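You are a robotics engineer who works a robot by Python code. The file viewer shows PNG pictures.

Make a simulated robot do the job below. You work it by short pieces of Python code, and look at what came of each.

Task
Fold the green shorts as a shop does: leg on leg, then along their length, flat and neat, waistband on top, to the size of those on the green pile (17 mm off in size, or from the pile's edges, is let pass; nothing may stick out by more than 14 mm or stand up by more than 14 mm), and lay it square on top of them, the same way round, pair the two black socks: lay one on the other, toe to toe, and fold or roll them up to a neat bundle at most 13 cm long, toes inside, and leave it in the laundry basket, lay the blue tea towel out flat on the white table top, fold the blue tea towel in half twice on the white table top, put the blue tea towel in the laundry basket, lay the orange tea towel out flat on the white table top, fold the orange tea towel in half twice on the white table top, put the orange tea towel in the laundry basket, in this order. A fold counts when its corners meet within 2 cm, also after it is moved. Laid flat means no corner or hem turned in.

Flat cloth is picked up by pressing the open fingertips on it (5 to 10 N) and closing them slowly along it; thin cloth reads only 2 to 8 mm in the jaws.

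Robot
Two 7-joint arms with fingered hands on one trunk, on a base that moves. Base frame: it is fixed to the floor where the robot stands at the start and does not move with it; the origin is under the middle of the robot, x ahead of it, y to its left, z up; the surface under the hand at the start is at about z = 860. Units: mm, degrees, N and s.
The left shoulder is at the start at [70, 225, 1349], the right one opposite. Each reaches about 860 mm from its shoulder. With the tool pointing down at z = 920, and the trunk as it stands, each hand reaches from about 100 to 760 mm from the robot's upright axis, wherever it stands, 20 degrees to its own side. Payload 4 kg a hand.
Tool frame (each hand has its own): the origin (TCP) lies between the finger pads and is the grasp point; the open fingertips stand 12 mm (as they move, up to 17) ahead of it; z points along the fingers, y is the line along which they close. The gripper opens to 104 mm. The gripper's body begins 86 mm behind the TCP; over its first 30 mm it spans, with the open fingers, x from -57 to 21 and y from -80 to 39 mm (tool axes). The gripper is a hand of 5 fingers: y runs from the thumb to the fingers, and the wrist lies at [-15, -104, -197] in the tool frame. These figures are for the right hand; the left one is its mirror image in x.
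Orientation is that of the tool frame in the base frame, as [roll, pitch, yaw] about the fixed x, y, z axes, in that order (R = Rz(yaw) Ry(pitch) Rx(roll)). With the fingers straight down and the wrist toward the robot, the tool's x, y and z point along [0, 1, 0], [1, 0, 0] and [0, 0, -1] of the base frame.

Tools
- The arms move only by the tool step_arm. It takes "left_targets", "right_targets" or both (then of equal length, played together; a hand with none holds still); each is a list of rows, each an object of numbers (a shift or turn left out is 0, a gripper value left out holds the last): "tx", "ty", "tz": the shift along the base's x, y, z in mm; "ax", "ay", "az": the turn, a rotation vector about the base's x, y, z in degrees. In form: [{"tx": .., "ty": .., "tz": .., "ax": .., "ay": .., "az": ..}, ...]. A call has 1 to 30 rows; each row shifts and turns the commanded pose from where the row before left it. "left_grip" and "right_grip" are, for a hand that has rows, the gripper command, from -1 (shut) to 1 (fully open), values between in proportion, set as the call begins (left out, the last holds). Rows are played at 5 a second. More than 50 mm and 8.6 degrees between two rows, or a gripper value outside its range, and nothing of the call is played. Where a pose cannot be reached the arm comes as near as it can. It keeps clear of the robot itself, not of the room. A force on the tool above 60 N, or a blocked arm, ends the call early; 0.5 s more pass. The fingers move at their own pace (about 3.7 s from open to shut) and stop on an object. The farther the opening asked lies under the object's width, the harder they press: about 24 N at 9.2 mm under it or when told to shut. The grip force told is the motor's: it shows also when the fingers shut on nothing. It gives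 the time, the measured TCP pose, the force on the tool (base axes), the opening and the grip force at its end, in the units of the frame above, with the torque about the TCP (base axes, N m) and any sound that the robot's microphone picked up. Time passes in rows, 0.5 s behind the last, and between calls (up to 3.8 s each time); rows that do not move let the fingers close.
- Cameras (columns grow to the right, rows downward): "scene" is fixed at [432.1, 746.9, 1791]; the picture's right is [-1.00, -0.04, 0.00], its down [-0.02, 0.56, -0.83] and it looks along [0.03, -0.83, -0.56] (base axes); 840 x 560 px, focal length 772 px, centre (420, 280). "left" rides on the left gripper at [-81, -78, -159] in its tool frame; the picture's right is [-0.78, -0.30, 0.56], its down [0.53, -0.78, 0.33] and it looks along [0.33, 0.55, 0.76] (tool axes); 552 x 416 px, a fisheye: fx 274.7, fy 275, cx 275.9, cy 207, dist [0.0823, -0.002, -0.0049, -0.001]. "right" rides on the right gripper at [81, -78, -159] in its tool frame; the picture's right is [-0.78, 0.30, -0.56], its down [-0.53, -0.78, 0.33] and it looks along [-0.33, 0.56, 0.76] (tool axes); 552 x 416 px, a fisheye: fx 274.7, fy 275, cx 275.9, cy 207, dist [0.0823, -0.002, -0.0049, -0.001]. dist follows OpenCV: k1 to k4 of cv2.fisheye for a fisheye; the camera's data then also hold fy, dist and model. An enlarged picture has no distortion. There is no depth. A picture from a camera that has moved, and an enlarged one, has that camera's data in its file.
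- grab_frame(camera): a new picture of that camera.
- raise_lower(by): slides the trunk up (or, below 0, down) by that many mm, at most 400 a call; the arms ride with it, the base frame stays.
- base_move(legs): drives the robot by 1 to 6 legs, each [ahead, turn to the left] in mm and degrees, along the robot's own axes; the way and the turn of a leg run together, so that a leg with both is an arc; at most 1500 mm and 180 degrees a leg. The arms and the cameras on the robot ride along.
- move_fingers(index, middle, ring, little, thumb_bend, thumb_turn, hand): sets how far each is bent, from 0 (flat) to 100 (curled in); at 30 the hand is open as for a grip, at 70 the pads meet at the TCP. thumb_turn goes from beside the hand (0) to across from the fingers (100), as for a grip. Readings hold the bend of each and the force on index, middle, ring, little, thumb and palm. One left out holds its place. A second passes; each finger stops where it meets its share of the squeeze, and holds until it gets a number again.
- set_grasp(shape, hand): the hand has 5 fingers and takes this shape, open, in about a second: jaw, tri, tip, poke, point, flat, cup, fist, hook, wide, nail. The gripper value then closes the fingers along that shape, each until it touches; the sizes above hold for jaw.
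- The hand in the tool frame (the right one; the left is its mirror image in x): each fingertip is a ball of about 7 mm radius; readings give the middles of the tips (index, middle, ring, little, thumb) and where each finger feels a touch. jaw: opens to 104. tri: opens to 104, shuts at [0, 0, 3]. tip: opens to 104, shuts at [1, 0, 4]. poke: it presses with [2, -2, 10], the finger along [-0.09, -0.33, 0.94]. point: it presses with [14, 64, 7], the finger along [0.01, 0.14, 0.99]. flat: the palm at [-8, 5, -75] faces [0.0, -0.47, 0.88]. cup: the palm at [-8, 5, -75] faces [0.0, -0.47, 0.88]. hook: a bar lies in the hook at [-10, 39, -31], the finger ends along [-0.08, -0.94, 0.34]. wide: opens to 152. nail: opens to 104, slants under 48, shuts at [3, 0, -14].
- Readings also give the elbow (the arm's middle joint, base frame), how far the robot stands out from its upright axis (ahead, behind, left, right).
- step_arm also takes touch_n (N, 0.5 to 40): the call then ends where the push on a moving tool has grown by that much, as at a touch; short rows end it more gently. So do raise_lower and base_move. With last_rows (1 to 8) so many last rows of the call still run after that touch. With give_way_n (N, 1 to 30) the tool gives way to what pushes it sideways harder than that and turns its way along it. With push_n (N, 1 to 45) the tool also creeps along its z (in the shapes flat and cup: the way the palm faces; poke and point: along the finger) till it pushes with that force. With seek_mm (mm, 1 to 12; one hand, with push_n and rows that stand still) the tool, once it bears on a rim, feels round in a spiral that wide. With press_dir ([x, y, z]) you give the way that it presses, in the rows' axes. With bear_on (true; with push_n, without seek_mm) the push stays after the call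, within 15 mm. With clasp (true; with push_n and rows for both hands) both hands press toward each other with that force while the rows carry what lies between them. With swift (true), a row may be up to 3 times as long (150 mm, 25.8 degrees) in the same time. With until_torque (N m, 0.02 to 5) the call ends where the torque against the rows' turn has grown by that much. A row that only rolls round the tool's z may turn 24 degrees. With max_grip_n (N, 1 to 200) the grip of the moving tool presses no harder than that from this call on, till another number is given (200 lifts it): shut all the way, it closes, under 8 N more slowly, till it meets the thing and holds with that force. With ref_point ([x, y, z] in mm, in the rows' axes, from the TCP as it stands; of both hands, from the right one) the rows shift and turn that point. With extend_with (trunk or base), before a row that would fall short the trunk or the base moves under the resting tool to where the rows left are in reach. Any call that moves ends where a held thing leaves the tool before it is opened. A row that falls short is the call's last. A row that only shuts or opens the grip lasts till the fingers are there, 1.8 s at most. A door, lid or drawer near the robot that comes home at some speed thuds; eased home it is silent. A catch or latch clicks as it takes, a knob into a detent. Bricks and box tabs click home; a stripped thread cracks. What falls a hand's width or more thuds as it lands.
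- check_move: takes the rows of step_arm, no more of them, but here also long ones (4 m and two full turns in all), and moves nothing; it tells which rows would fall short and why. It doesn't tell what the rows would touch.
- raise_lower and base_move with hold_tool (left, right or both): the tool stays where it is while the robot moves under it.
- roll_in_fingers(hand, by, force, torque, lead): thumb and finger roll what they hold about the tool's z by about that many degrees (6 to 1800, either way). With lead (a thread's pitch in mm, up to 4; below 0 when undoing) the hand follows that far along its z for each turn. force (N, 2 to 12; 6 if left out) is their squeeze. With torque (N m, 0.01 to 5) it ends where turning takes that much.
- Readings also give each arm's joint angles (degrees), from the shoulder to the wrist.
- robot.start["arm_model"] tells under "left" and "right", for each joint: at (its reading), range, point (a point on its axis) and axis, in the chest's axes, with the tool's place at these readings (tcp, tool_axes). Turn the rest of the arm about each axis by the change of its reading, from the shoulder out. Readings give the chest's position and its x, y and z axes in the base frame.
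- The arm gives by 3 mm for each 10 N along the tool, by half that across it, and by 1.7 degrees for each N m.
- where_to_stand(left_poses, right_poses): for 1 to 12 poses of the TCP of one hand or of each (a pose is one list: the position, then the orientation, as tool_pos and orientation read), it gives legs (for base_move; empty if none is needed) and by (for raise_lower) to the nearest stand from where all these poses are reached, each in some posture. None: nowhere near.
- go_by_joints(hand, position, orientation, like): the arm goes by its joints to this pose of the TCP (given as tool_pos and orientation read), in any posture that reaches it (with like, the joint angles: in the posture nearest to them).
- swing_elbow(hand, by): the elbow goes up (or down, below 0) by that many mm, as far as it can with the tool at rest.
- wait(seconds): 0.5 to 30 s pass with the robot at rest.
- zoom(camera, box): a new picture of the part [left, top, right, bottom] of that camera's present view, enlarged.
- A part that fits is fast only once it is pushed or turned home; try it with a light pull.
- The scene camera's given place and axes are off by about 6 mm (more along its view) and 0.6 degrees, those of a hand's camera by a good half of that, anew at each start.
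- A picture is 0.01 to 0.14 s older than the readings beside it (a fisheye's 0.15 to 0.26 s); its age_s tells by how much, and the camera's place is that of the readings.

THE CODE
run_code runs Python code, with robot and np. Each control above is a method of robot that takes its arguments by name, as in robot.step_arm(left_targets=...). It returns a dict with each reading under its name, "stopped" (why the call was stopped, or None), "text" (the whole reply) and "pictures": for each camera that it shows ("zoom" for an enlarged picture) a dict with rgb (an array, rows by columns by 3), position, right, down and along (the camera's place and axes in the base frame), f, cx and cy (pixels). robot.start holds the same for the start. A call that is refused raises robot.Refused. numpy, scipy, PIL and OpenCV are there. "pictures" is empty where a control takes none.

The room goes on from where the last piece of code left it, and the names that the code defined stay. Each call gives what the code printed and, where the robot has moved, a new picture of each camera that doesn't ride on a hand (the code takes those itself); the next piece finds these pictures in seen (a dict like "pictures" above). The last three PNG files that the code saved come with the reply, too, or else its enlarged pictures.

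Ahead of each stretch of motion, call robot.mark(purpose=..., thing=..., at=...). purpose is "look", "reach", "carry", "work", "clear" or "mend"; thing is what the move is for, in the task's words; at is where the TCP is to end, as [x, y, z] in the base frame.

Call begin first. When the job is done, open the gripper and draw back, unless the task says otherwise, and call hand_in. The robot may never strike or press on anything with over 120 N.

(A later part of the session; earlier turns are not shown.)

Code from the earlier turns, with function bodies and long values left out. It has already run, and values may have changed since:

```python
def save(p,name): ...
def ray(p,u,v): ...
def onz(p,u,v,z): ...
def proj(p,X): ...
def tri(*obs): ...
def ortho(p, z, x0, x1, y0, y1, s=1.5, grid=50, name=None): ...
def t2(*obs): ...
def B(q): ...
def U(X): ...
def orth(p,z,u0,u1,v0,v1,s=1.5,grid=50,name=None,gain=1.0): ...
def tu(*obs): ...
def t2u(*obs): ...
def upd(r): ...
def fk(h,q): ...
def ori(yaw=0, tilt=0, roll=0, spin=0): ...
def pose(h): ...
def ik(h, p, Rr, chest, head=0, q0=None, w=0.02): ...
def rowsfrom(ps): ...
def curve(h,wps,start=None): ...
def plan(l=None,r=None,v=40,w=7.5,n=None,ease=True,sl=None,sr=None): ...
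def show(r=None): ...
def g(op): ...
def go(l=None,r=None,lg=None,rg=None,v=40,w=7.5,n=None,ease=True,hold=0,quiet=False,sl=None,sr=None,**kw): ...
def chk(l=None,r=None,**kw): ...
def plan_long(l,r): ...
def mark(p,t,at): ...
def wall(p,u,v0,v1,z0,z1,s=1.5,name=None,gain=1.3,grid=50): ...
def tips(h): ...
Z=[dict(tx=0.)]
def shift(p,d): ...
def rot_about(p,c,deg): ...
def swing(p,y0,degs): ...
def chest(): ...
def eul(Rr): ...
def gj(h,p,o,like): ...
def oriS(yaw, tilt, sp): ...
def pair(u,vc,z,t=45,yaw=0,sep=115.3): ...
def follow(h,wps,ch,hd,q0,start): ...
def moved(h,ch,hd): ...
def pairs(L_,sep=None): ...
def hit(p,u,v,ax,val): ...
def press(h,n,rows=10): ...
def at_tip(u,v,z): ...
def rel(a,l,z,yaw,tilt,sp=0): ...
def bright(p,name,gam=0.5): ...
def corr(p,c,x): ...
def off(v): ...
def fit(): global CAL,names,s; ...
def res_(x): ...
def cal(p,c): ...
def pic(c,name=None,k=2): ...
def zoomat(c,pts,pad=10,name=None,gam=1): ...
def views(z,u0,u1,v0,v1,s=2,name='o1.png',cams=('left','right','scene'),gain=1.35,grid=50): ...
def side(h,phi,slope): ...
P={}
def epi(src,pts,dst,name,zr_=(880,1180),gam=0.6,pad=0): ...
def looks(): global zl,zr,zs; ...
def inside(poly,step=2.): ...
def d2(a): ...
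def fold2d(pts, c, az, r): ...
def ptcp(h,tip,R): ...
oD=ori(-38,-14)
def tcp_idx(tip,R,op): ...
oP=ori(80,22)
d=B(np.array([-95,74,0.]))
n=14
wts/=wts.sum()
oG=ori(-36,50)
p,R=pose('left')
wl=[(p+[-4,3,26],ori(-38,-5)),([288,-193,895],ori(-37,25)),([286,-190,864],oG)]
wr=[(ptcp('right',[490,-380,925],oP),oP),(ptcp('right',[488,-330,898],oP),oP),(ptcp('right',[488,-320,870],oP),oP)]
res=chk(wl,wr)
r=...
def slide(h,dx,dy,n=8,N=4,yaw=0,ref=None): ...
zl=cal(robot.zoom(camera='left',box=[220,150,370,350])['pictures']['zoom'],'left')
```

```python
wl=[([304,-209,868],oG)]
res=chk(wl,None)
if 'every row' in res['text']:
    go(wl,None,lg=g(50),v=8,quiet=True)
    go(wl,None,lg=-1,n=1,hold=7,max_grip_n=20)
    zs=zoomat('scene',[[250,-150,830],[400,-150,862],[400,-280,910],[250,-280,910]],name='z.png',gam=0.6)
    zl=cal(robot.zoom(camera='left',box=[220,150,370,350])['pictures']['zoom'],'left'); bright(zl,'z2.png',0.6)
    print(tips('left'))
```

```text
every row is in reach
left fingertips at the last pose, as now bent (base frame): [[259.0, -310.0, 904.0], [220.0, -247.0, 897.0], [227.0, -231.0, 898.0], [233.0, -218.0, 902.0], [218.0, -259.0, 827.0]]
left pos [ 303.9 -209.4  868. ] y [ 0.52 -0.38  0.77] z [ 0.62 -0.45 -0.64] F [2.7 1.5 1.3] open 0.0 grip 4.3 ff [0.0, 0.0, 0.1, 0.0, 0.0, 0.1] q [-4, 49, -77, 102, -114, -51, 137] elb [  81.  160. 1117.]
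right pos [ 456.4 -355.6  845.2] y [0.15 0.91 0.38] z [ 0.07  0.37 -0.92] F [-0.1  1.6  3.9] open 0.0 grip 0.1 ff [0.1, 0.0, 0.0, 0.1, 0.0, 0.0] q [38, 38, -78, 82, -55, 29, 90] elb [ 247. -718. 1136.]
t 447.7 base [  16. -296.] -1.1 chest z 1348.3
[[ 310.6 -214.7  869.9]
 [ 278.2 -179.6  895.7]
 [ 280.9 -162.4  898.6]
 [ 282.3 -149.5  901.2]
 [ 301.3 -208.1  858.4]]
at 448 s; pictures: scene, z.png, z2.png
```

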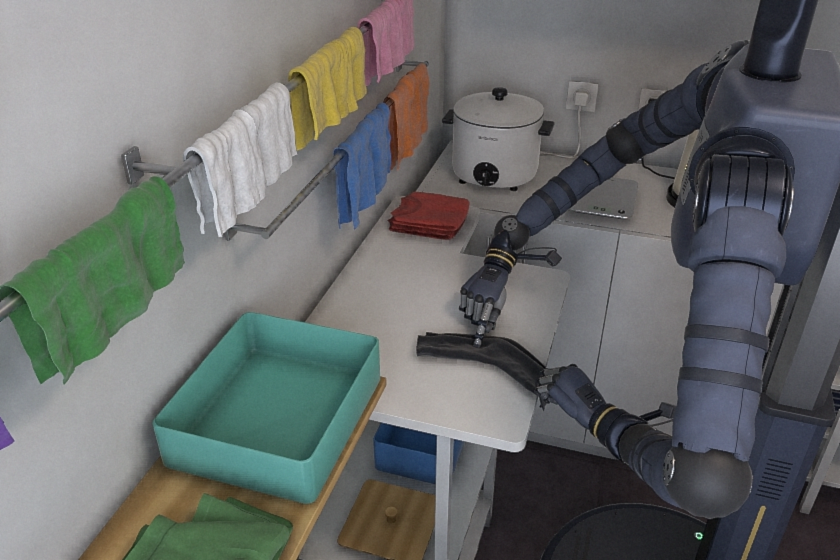

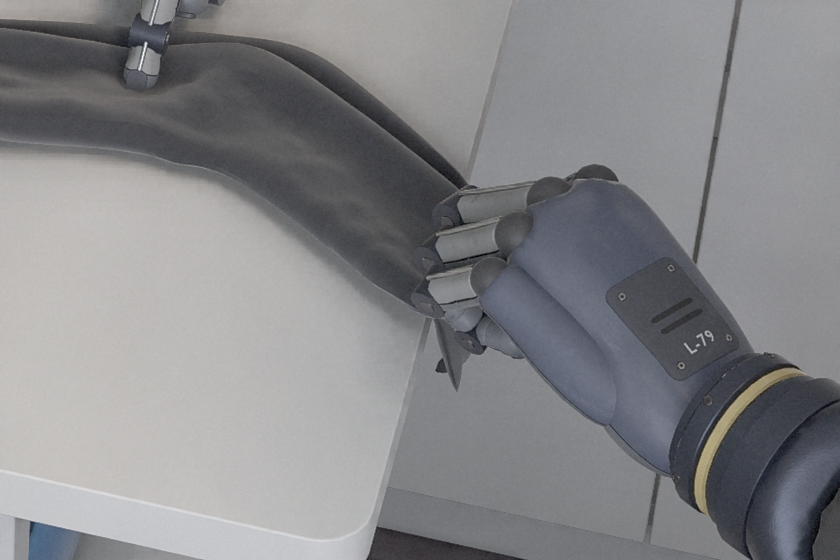

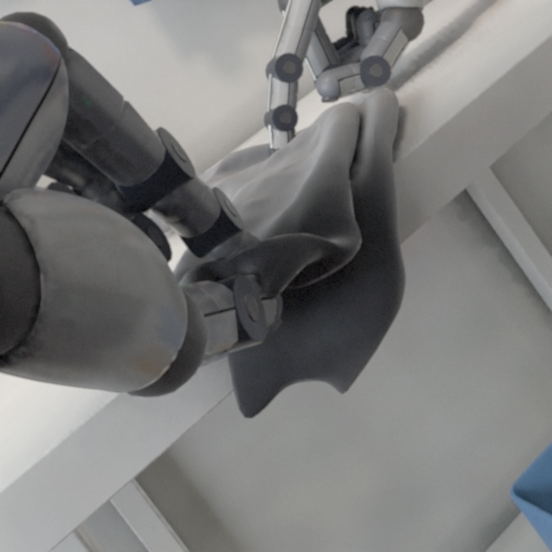

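```python
print('lower A',tu((zs,435,371),(zl,248,416)))
oG2=ori(-30,76)
wl=[([298,-205,866],ori(-35,56)),([290,-200,860],oG2)]
res=chk(wl,None)
if 'every row' in res['text']:
    mark('mend','two black socks',[305,-208,866])
    go([([301,-207,868],ori(-36,52))],None,lg=g(86),n=3,hold=7,quiet=True)
    go(wl,None,v=8,w=5)
    zs=zoomat('scene',[[250,-150,810],[400,-150,862],[400,-280,910],[250,-280,910]],name='z.png',gam=0.6)
    zl=cal(robot.zoom(camera='left',box=[220,150,370,350])['pictures']['zoom'],'left'); bright(zl,'z2.png',0.6)
    print(tips('left'))
```

```text
lower A (array([ 311.8, -193.1,  835.8]), [5.0, 5.0])
every row is in reach
left fingertips at the last pose, as now bent (base frame): [[230.0, -275.0, 866.0], [200.0, -231.0, 869.0], [205.0, -213.0, 867.0], [208.0, -200.0, 867.0], [227.0, -271.0, 850.0]]
left pos [ 289.9 -200.1  860. ] y [ 0.21 -0.12  0.97] z [ 0.84 -0.49 -0.24] F [4.6 2.1 1.4] open 89.0 grip 0.1 ff [0.0, 0.0, 0.0, 0.0, 0.1, 0.0] q [-4, 34, -79, 72, -132, -87, 152] elb [  77.   92. 1064.]
right pos [ 456.5 -355.5  845.3] y [0.15 0.91 0.38] z [ 0.07  0.37 -0.92] F [-0.2  1.1  3.8] open 0.0 grip 0.0 ff [0.0, 0.1, 0.1, 0.1, 0.1, 0.0] q [38, 38, -78, 82, -55, 29, 90] elb [ 247. -718. 1136.]
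t 452.1 base [  16. -296.] -1.1 chest z 1348.3
[[ 304.3 -208.2  902.2]
 [ 254.3 -168.7  868.1]
 [ 255.  -151.1  867.2]
 [ 254.7 -137.8  866.8]
 [ 282.  -195.8  809.9]]
at 452 s; pictures: scene, z.png, z2.png
```

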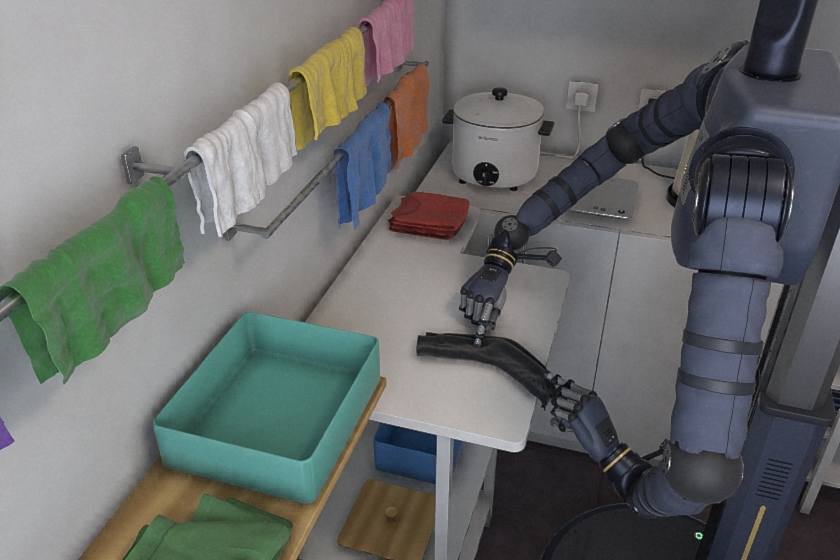

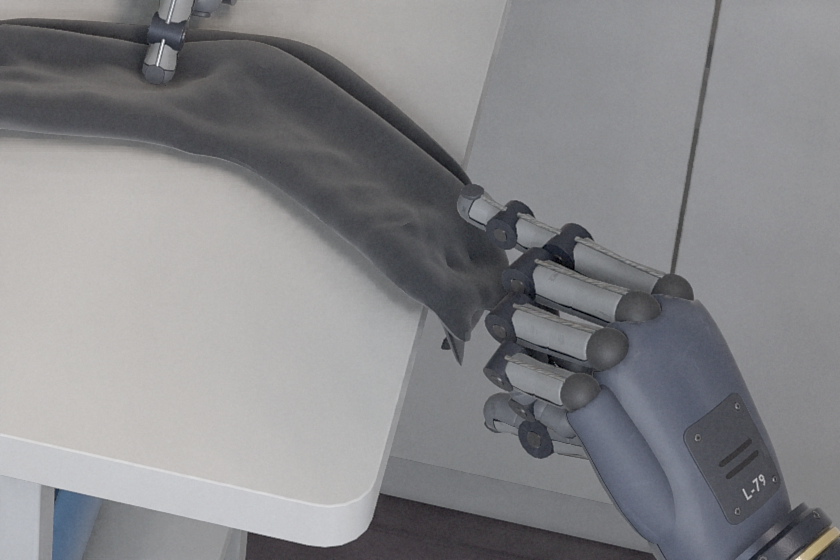

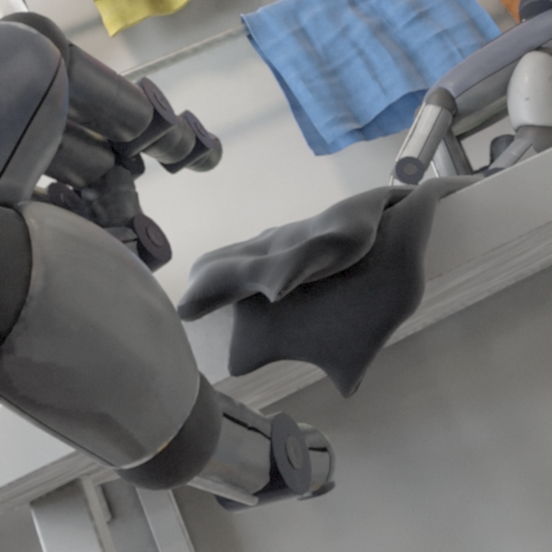

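```python
for nm,a,b in [('lowA',(462,363),(233,375)),('lowA2',(445,347),(233,375)),('lowB',(445,347),(348,397)),('lowB2',(462,363),(348,397)),('upA',(467,340),(183,320))]:
    print(nm,tu((zs,*a),(zl,*b)))
for u in (295,305,315): print(u,'B',hit(zl,348,397,0,u),'notch',hit(zl,300,362,0,u),'shoulder',hit(zl,425,290,0,u),'upB',hit(zl,272,302,0,u))
print('table face bottom',hit(zl,500,295,0,318),hit(zl,500,175,0,318), U(zl['position']).round())
```

```text
lowA (array([ 301. , -190.2,  837.4]), [1.9, 1.9])
lowA2 (array([ 308.8, -191.9,  839.5]), [4.0, 4.0])
lowB (array([ 311. , -217.8,  818.6]), [1.8, 1.8])
lowB2 (array([ 302.8, -215.1,  817.2]), [0.2, 0.2])
upA (array([ 299.6, -183.5,  856.6]), [1.6, 1.6])
295 B [ 295. -214.  818.] notch [ 295. -207.  831.] shoulder [ 295. -247.  833.] upB [ 295. -207.  849.]
305 B [ 305. -216.  817.] notch [ 305. -208.  831.] shoulder [ 305. -251.  834.] upB [ 305. -208.  850.]
315 B [ 315. -217.  817.] notch [ 315. -209.  832.] shoulder [ 315. -254.  834.] upB [ 315. -209.  851.]
table face bottom [ 318. -275.  823.] [ 318. -297.  857.] [  98. -183.  821.]
at 452 s; pictures: none, as the robot has not moved
```

```python
slide('right',24,-19,n=6)
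oG3=ori(-34,64)
def tcp_th(tip,R,op): return np.array(tip,float)-R@np.array([0,-(op/2+7.5),2.])
pR=tcp_th([307,-212,845],oG3,56); print(pR)
wl=[(pR+[-6,3,-10],ori(-32,70)),(pR,oG3)]
res=chk(wl,None)
zl=cal(robot.zoom(camera='left',box=[220,150,370,350])['pictures']['zoom'],'left'); bright(zl,'z3.png',0.6)
if 'every row' in res['text']:
    go(wl,None,lg=g(55),v=5,w=3,hold=1)
    zs=zoomat('scene',[[250,-150,810],[400,-150,862],[400,-280,910],[250,-280,910]],name='z.png',gam=0.6)
    zl=cal(robot.zoom(camera='left',box=[220,150,370,350])['pictures']['zoom'],'left'); bright(zl,'z2.png',0.6)
    print(tips('left'))
```

```text
left pos [ 289.8 -199.9  859.9] y [ 0.21 -0.12  0.97] z [ 0.84 -0.49 -0.24] F [4.6 2.2 1.6] open 89.0 grip 0.1 ff [0.0, 0.1, 0.1, 0.1, 0.0, 0.1] q [-4, 34, -79, 72, -132, -87, 152] elb [  77.   92. 1064.]
right pos [ 479.9 -374.5  845. ] y [0.15 0.91 0.38] z [ 0.07  0.37 -0.93] F [-0.1  2.7  5.7] open 96.0 grip 0.1 ff [0.0, 0.1, 0.0, 0.0, 0.0, 0.0] q [38, 38, -76, 76, -53, 34, 87] elb [ 252. -715. 1137.]
t 453.8 base [  16. -296.] -1.1 chest z 1348.3
[ 318.41136031 -219.69705972  877.78393094]
every row is in reach
left fingertips at the last pose, as now bent (base frame): [[265.0, -316.0, 916.0], [227.0, -258.0, 896.0], [234.0, -241.0, 896.0], [238.0, -228.0, 898.0], [236.0, -282.0, 831.0]]
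left pos [ 318.6 -219.8  878. ] y [ 0.36 -0.24  0.9 ] z [ 0.74 -0.51 -0.44] F [ 1.7  1.7 -0.7] open 53.8 grip 0.0 ff [0.1, 0.1, 0.0, 0.0, 0.0, 0.0] q [-1, 42, -79, 90, -124, -66, 146] elb [  91.  131. 1090.]
right pos [ 480.  -375.   845.1] y [0.15 0.91 0.38] z [ 0.07  0.37 -0.92] F [-0.3  2.2  5.6] open 96.0 grip 0.0 ff [0.1, 0.1, 0.0, 0.1, 0.0, 0.0] q [38, 38, -76, 76, -53, 34, 87] elb [ 251. -715. 1137.]
t 456.2 base [  16. -296.] -1.1 chest z 1348.3
[[ 332.8 -230.1  906.3]
 [ 287.7 -187.4  895.4]
 [ 289.6 -169.9  896.2]
 [ 290.3 -156.7  897.1]
 [ 307.9 -213.   844. ]]
at 456 s; pictures: scene, z3.png, z.png, z2.png
```

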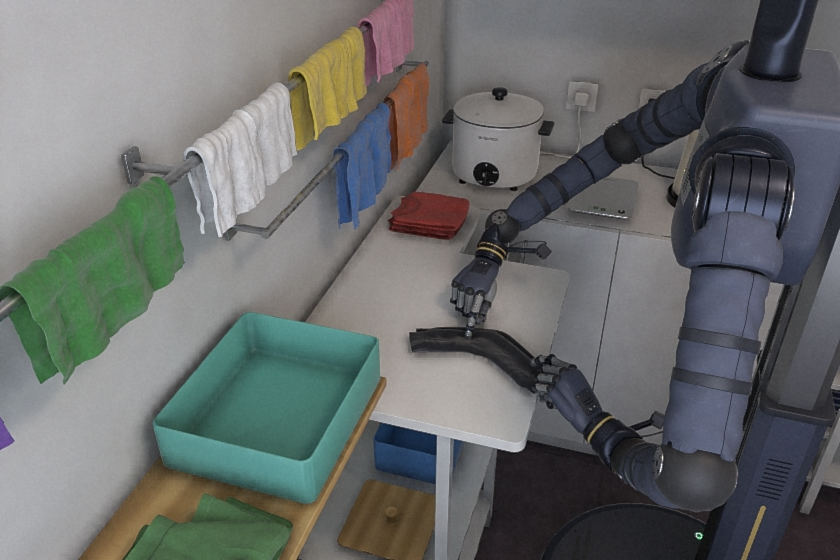

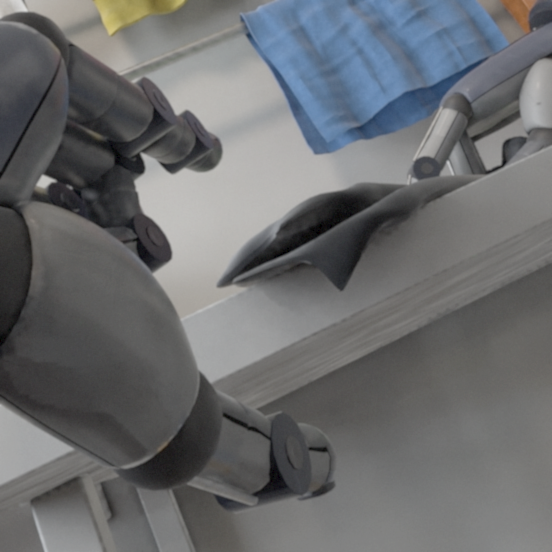

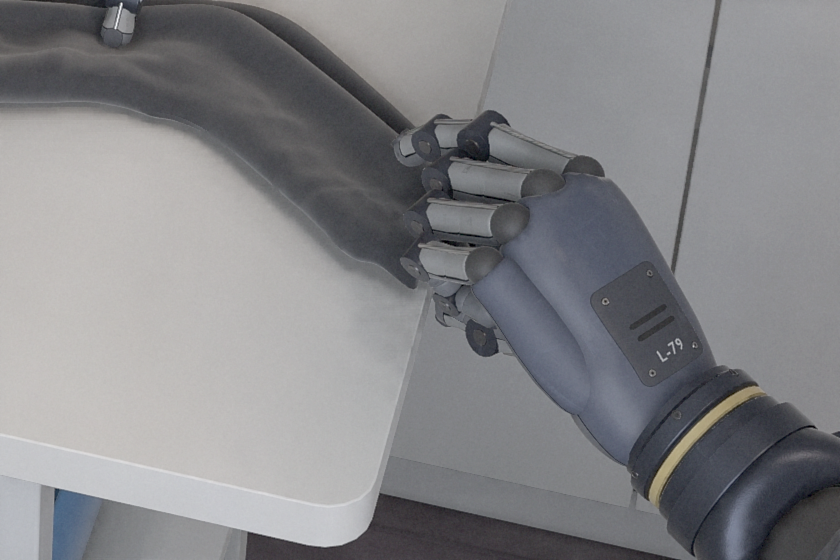

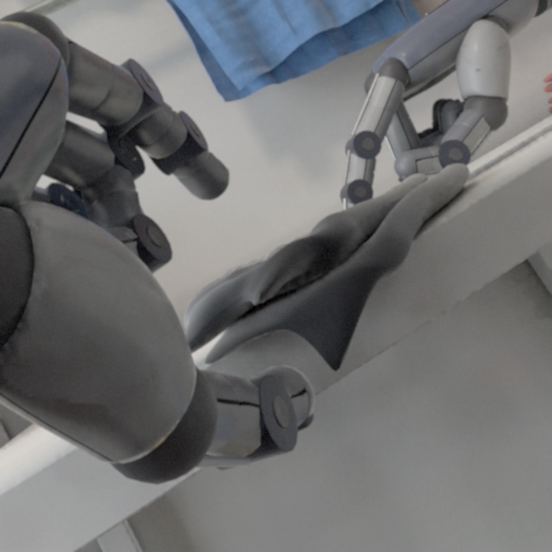

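```python
p,R=pose('left')
go([(p+[0,0,5],oG3)],None,n=2,quiet=True)
slide('right',-22,17,n=7)
zs=zoomat('scene',[[250,-150,810],[400,-150,862],[400,-280,910],[250,-280,910]],name='z.png',gam=0.6)
zl=cal(robot.zoom(camera='left',box=[220,150,370,350])['pictures']['zoom'],'left'); bright(zl,'z2.png',0.6)
print(tips('left'))
```

```text
left pos [ 318.6 -219.7  883.2] y [ 0.36 -0.25  0.9 ] z [ 0.75 -0.5  -0.44] F [2.5 1.6 0.4] open 53.8 grip 0.1 ff [0.0, 0.1, 0.1, 0.1, 0.0, 0.1] q [-2, 43, -79, 92, -124, -65, 145] elb [  90.  134. 1093.]
right pos [ 458.6 -357.7  845.6] y [0.16 0.91 0.38] z [ 0.07  0.37 -0.93] F [2.1 0.2 4.3] open 0.0 grip 0.1 ff [0.0, 0.1, 0.0, 0.1, 0.1, 0.0] q [38, 38, -79, 82, -55, 29, 90] elb [ 248. -719. 1138.]
t 458.9 base [  16. -296.] -1.1 chest z 1348.3
[[ 332.7 -230.2  911.5]
 [ 287.4 -187.5  900.8]
 [ 289.3 -170.   901.8]
 [ 289.9 -156.8  902.9]
 [ 308.  -212.4  849.2]]
at 459 s; pictures: scene, z.png, z2.png
```

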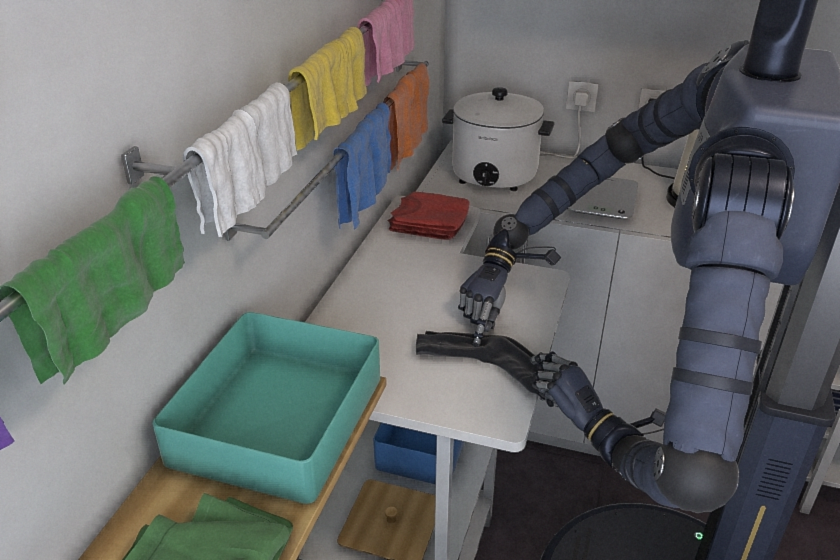

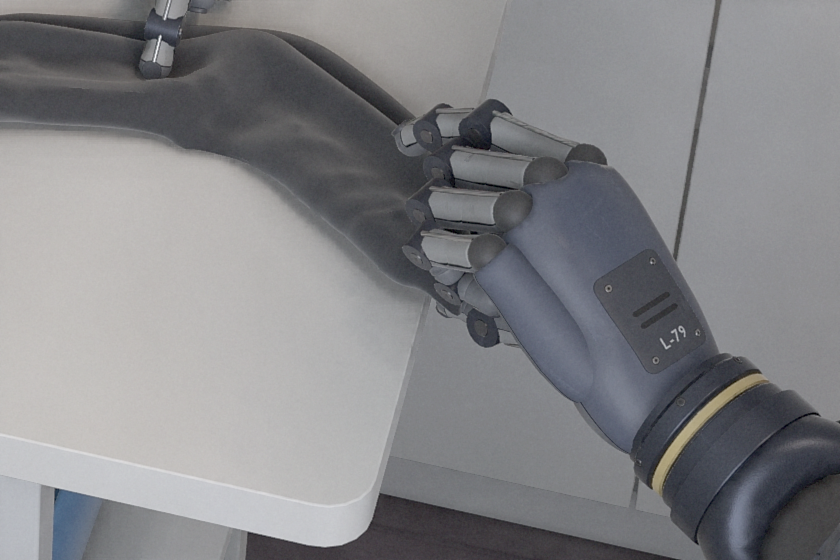

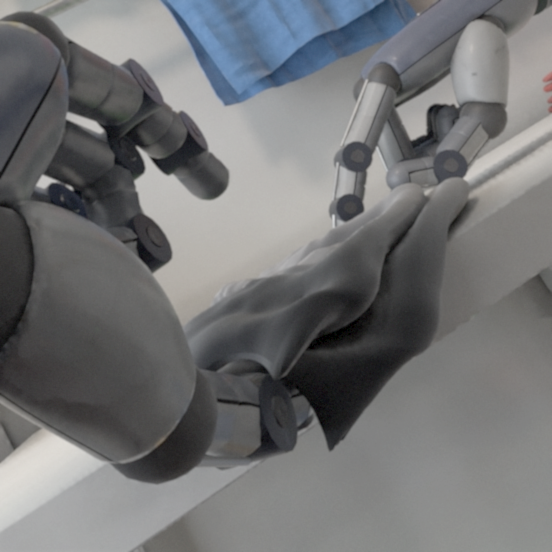

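```python
zl=cal(robot.zoom(camera='left',box=[255,255,335,325])['pictures']['zoom'],'left'); bright(zl,'z2.png',0.5)
print(proj(zl,B(tips('left')[4:5])).round(), zl['rgb'].shape)
zr=zoomat('right',[[290,-190,830],[290,-250,830],[340,-190,890],[340,-250,890]],pad=12,name='z3.png',gam=0.5)
zs=zoomat('scene',[[280,-190,830],[330,-190,862],[330,-230,880],[280,-230,880]],pad=5,name='z.png',gam=0.6)
```

```text
[[305. 353.]] (552, 552, 3)
at 459 s; pictures: z2.png, z3.png, z.png
```

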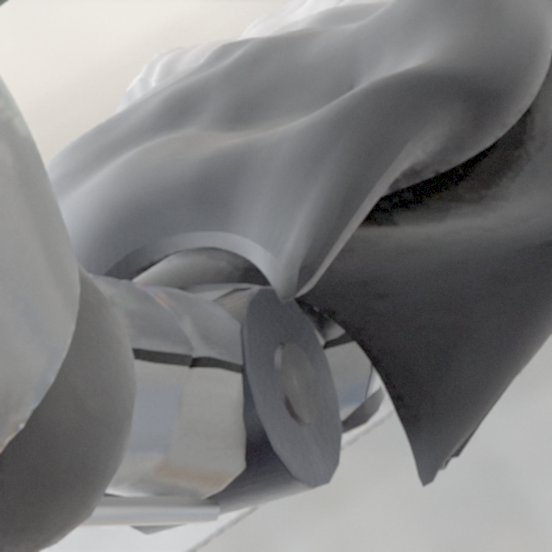

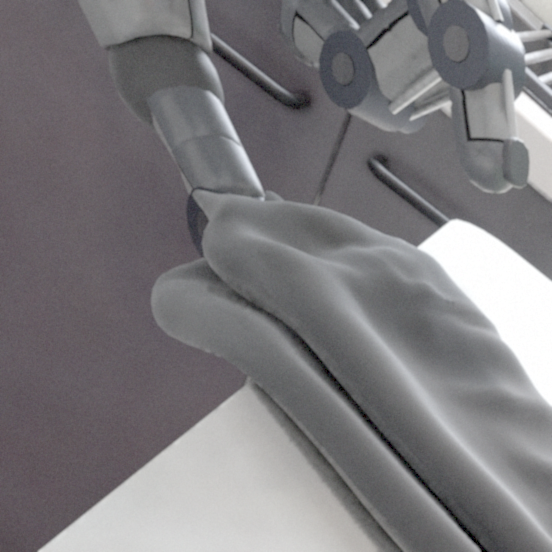

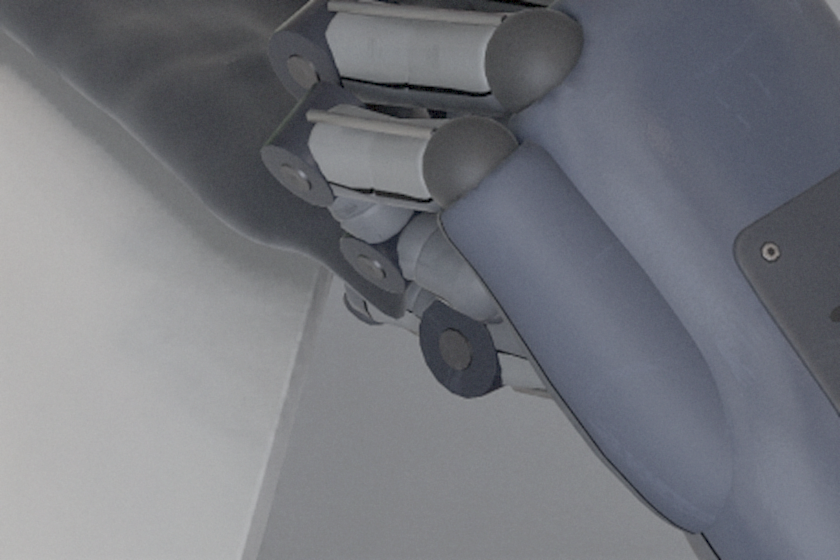

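```python
go([([308.5,-213,868],oG3)],None,lg=-1,n=9,ease=False,hold=3,max_grip_n=20)
print(tips('left'))
zl=cal(robot.zoom(camera='left',box=[230,190,350,320])['pictures']['zoom'],'left'); bright(zl,'z2.png',0.5)
zr=zoomat('right',[[290,-190,830],[290,-250,830],[340,-190,890],[340,-250,890]],pad=12,name='z3.png',gam=0.5)
views(874,240,600,-400,-140,s=2,name='o1.png',gain=1.6,cams=('scene',))
```

```text
left pos [ 308.6 -213.6  867.4] y [ 0.36 -0.25  0.9 ] z [ 0.75 -0.5  -0.44] F [2.9 1.8 2.4] open 0.0 grip 20.0 ff [0.0, 0.0, 0.1, 0.0, 0.0, 0.0] q [-2, 42, -80, 88, -125, -68, 147] elb [  87.  129. 1089.]
right pos [ 458.3 -357.3  845.2] y [0.15 0.91 0.38] z [ 0.07  0.37 -0.93] F [1.7 1.5 4. ] open 96.0 grip 0.1 ff [0.1, 0.0, 0.0, 0.1, 0.0, 0.0] q [38, 38, -79, 82, -55, 29, 90] elb [ 248. -719. 1137.]
t 461.9 base [  16. -296.] -1.1 chest z 1348.3
[[ 312.5 -218.5  870.2]
 [ 277.2 -181.8  886.4]
 [ 278.3 -163.2  885.5]
 [ 279.8 -150.3  887.8]
 [ 307.9 -212.8  857.2]]
at 462 s; pictures: scene, z2.png, z3.png, o1.png
```

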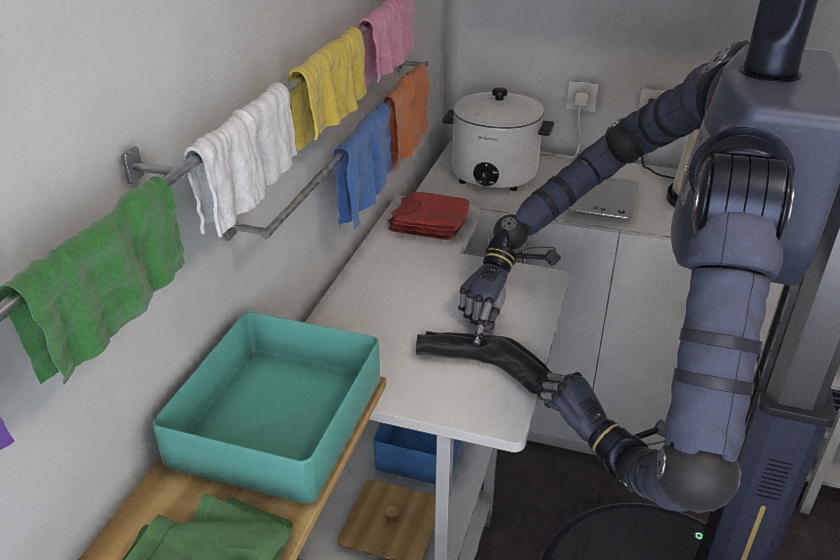

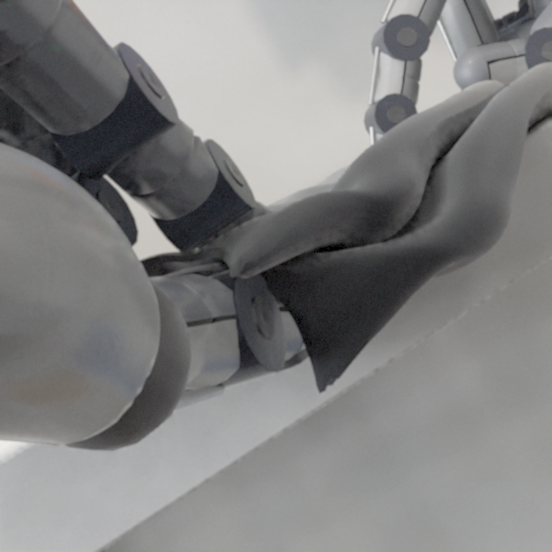

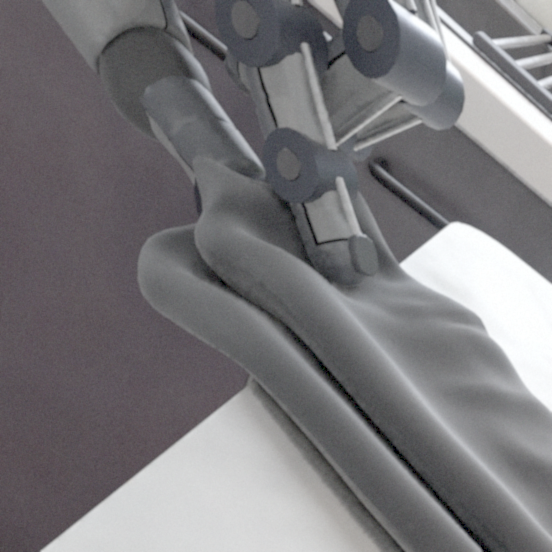

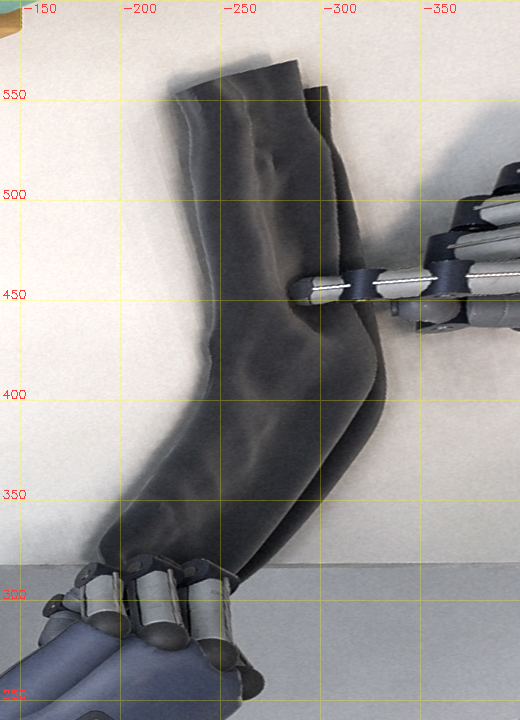

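```python
wl=[([311,-215.5,895],ori(-34,50)),([329,-229,922],ori(-33,26)),([361,-252,932],ori(-29,0)),([391,-267,920],ori(-25,-20)),([406,-273,902],ori(-23,-33))]
res=chk(wl,None)
if 'every row' in res['text']:
    mark('work','two black socks',[406,-273,902])
    go(wl,None,v=10,w=6,hold=1)
    pic('right','right_now.png'); pic('left','left_now.png')
    zs=zoomat('scene',[[320,-200,862],[570,-200,862],[570,-330,930],[320,-330,930]],name='z.png',gam=0.6)
```

```text
every row is in reach
left fingertips at the last pose, as now bent (base frame): [[319.0, -374.0, 896.0], [343.0, -379.0, 945.0], [354.0, -367.0, 954.0], [363.0, -360.0, 960.0], [310.0, -365.0, 904.0]]
left pos [ 406.  -272.4  901.9] y [ 0.77 -0.32 -0.55] z [-0.51  0.21 -0.84] F [-1.1 -1.4  2. ] open 0.0 grip 20.0 ff [0.1, 0.0, 0.0, 0.0, 0.0, 0.0] q [37, 19, -65, 98, 39, -94, 42] elb [ 289.    9. 1100.]
right pos [ 458.4 -357.4  845.4] y [0.15 0.91 0.38] z [ 0.07  0.37 -0.93] F [ 0.8 -0.3  4.9] open 0.0 grip 0.0 ff [0.1, 0.1, 0.0, 0.0, 0.0, 0.0] q [38, 38, -79, 82, -55, 29, 90] elb [ 248. -719. 1137.]
t 466.4 base [  16. -296.] -1.1 chest z 1348.4
at 466 s; pictures: scene, right_now.png, left_now.png, z.png
```

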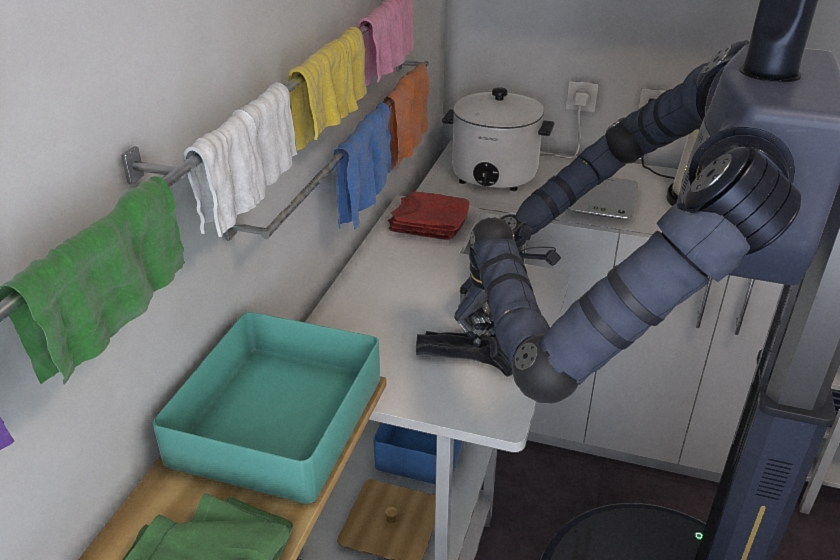

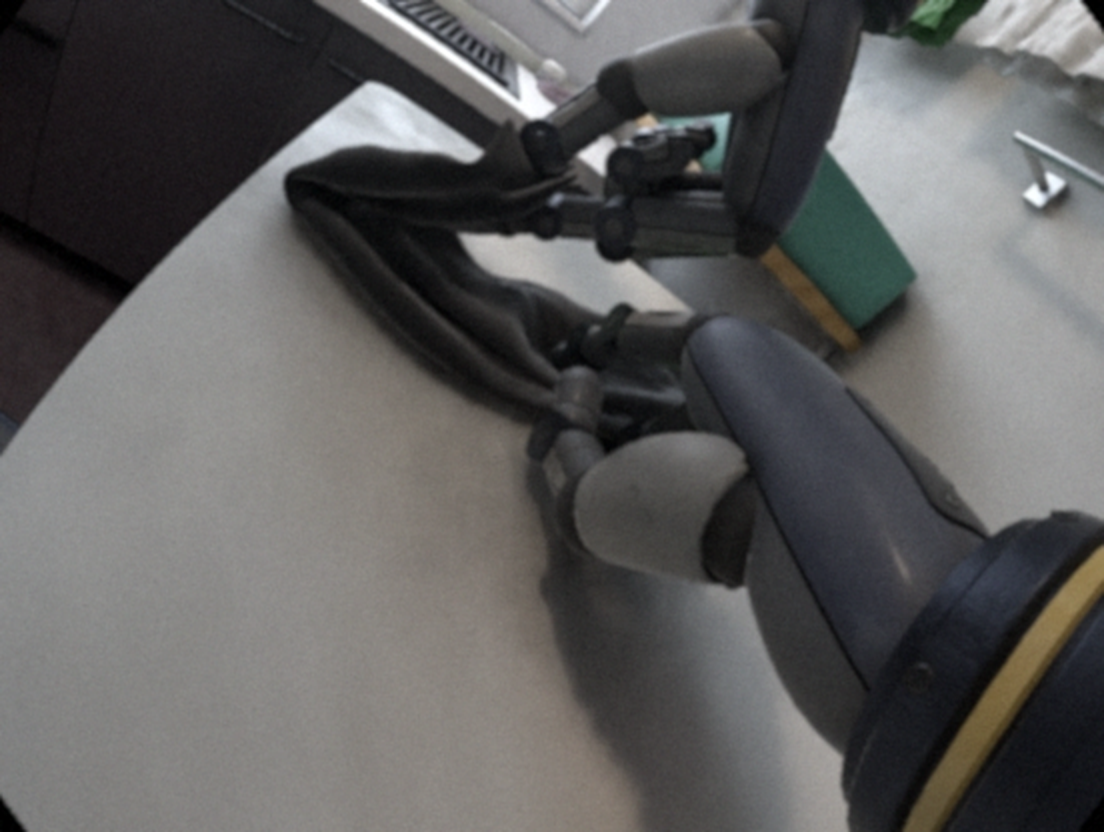

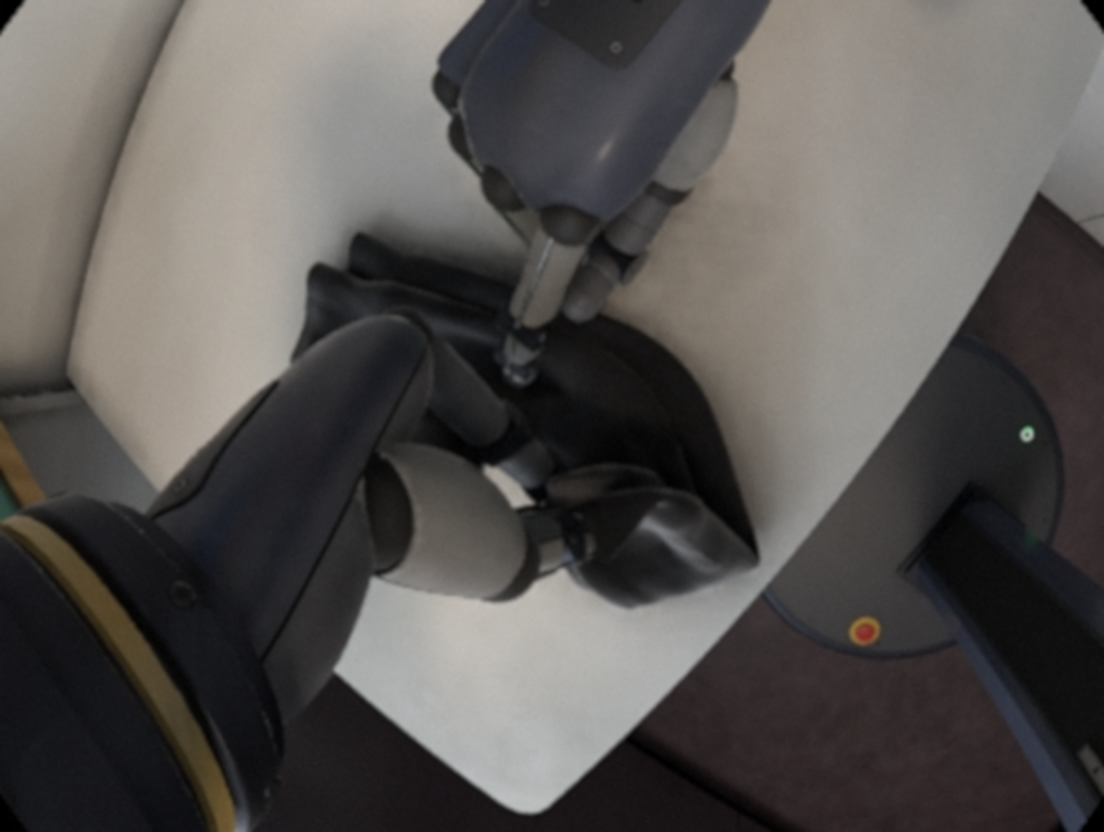

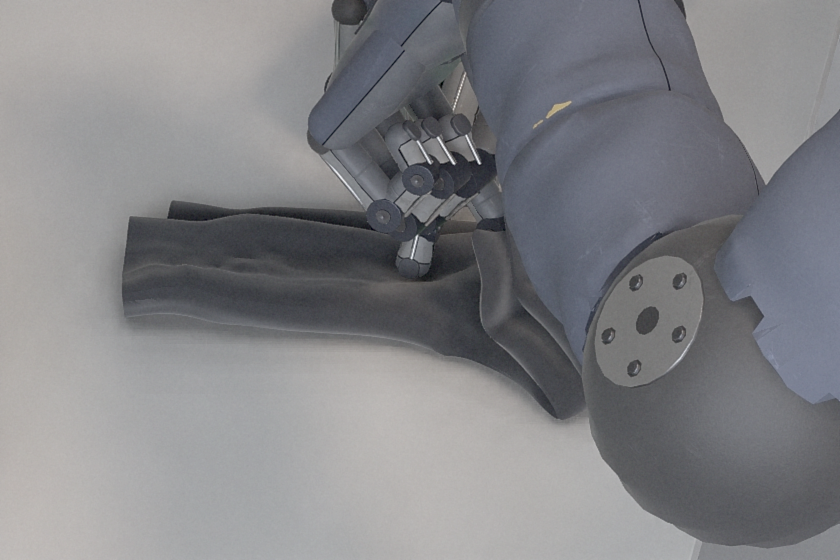

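```python
P['left']=pic('left'); P['right']=pic('right')
print('sole apex',t2u((P['left'],757,565),(P['right'],288,185)))
print('instep apex',tu((P['left'],315,302.5),(zs,562,418)))
print('heel low',U(onz(P['left'],335,176,866)).round(),'cuff lowR',U(onz(P['left'],178,117,866)).round(),'cuff upR',U(onz(P['left'],157,132,872)).round())
print('cuffL',U(onz(zs,124,316,870)).round(),'cuff upR',U(onz(zs,130,218,872)).round(),'cuff lowR',U(onz(zs,170,202,866)).round(),'instep',U(onz(zs,440,352,870)).round())
views(876,300,600,-380,-180,s=2.5,name='o1.png',gain=1.8,cams=('left','scene'))
```

```text
sole apex (array([ 332.6, -287. ,  866.8]), [1.2, 1.2])
instep apex (array([ 370.8, -235.7,  863.1]), [9.3, 9.3])
heel low [ 409. -337.  866.] cuff lowR [ 560. -308.  866.] cuff upR [ 571. -286.  872.]
cuffL [ 554. -232.  870.] cuff upR [ 570. -290.  872.] cuff lowR [ 560. -312.  866.] instep [ 432. -249.  870.]
at 466 s; pictures: o1.png
```

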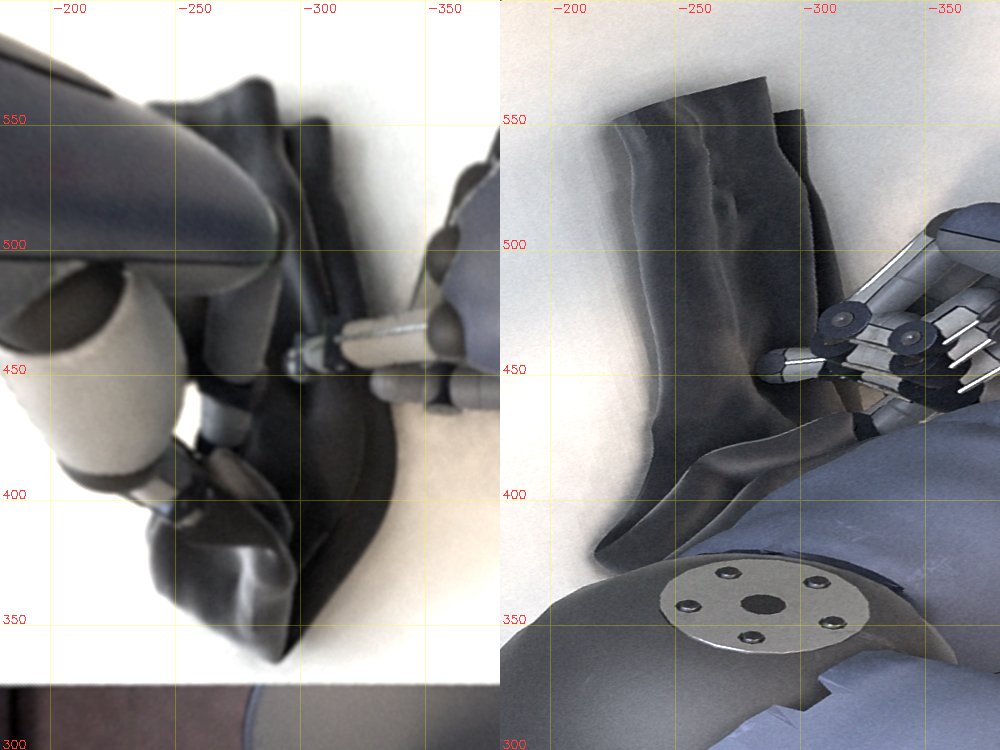

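```python
go([([419,-278,900],ori(-23,-35))],None,v=6,quiet=True)
pr=pose('right')[0]
wr=[(pr+[2,-4,22],oP),(pr+[25,-60,50],oP)]
oT=ori(-23,4)
pT=tcp_th([416,-277,884],oT,40); print(pT)
wl=[([428,-282,904],ori(-23,-28)),([438,-286,903],ori(-23,-12)),(pT,oT)]
res=chk(None,wr)
if 'every row' in res['text']:
    go(None,wr,v=16,quiet=True)
    res=chk(wl,None)
    if 'every row' in res['text']:
        go(wl,None,lg=g(40),n=10,hold=1)
        print(tips('left'))
        pic('right','right_now.png'); pic('left','left_now.png')
        zs=zoomat('scene',[[320,-200,862],[570,-200,862],[570,-330,930],[320,-330,930]],name='z.png',gam=0.6)
```

```text
[ 441.12379778 -287.66441944  887.91343113]
every row is in reach
right fingertips at the last pose, as now bent (base frame): [[366.0, -473.0, 918.0], [351.0, -561.0, 944.0], [363.0, -572.0, 948.0], [373.0, -578.0, 952.0], [347.0, -508.0, 931.0]]
every row is in reach
left fingertips at the last pose, as now bent (base frame): [[350.0, -399.0, 884.0], [349.0, -384.0, 947.0], [357.0, -370.0, 953.0], [363.0, -359.0, 958.0], [341.0, -389.0, 883.0]]
left pos [ 440.6 -287.6  888.4] y [ 0.92 -0.39  0.07] z [ 0.06 -0.03 -1.  ] F [0.8 1.1 1.5] open 41.3 grip 0.0 ff [0.0, 0.0, 0.0, 0.0, 0.0, 0.0] q [25, 28, -68, 111, 2, -66, 53] elb [ 223.   62. 1079.]
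right pos [ 483.  -417.8  894. ] y [0.16 0.91 0.37] z [ 0.06  0.36 -0.93] F [0.2 1.7 1.2] open 96.0 grip 0.0 ff [0.0, 0.1, 0.0, 0.0, 0.1, 0.1] q [43, 47, -77, 85, -52, 36, 92] elb [ 244. -755. 1174.]
t 471.9 base [  16. -296.] -1.1 chest z 1348.3
[[ 465.6 -298.2  885.7]
 [ 437.4 -276.2  934.9]
 [ 440.6 -259.9  943.1]
 [ 444.4 -248.6  949.6]
 [ 415.3 -277.   884.1]]
at 472 s; pictures: scene, right_now.png, left_now.png, z.png
```

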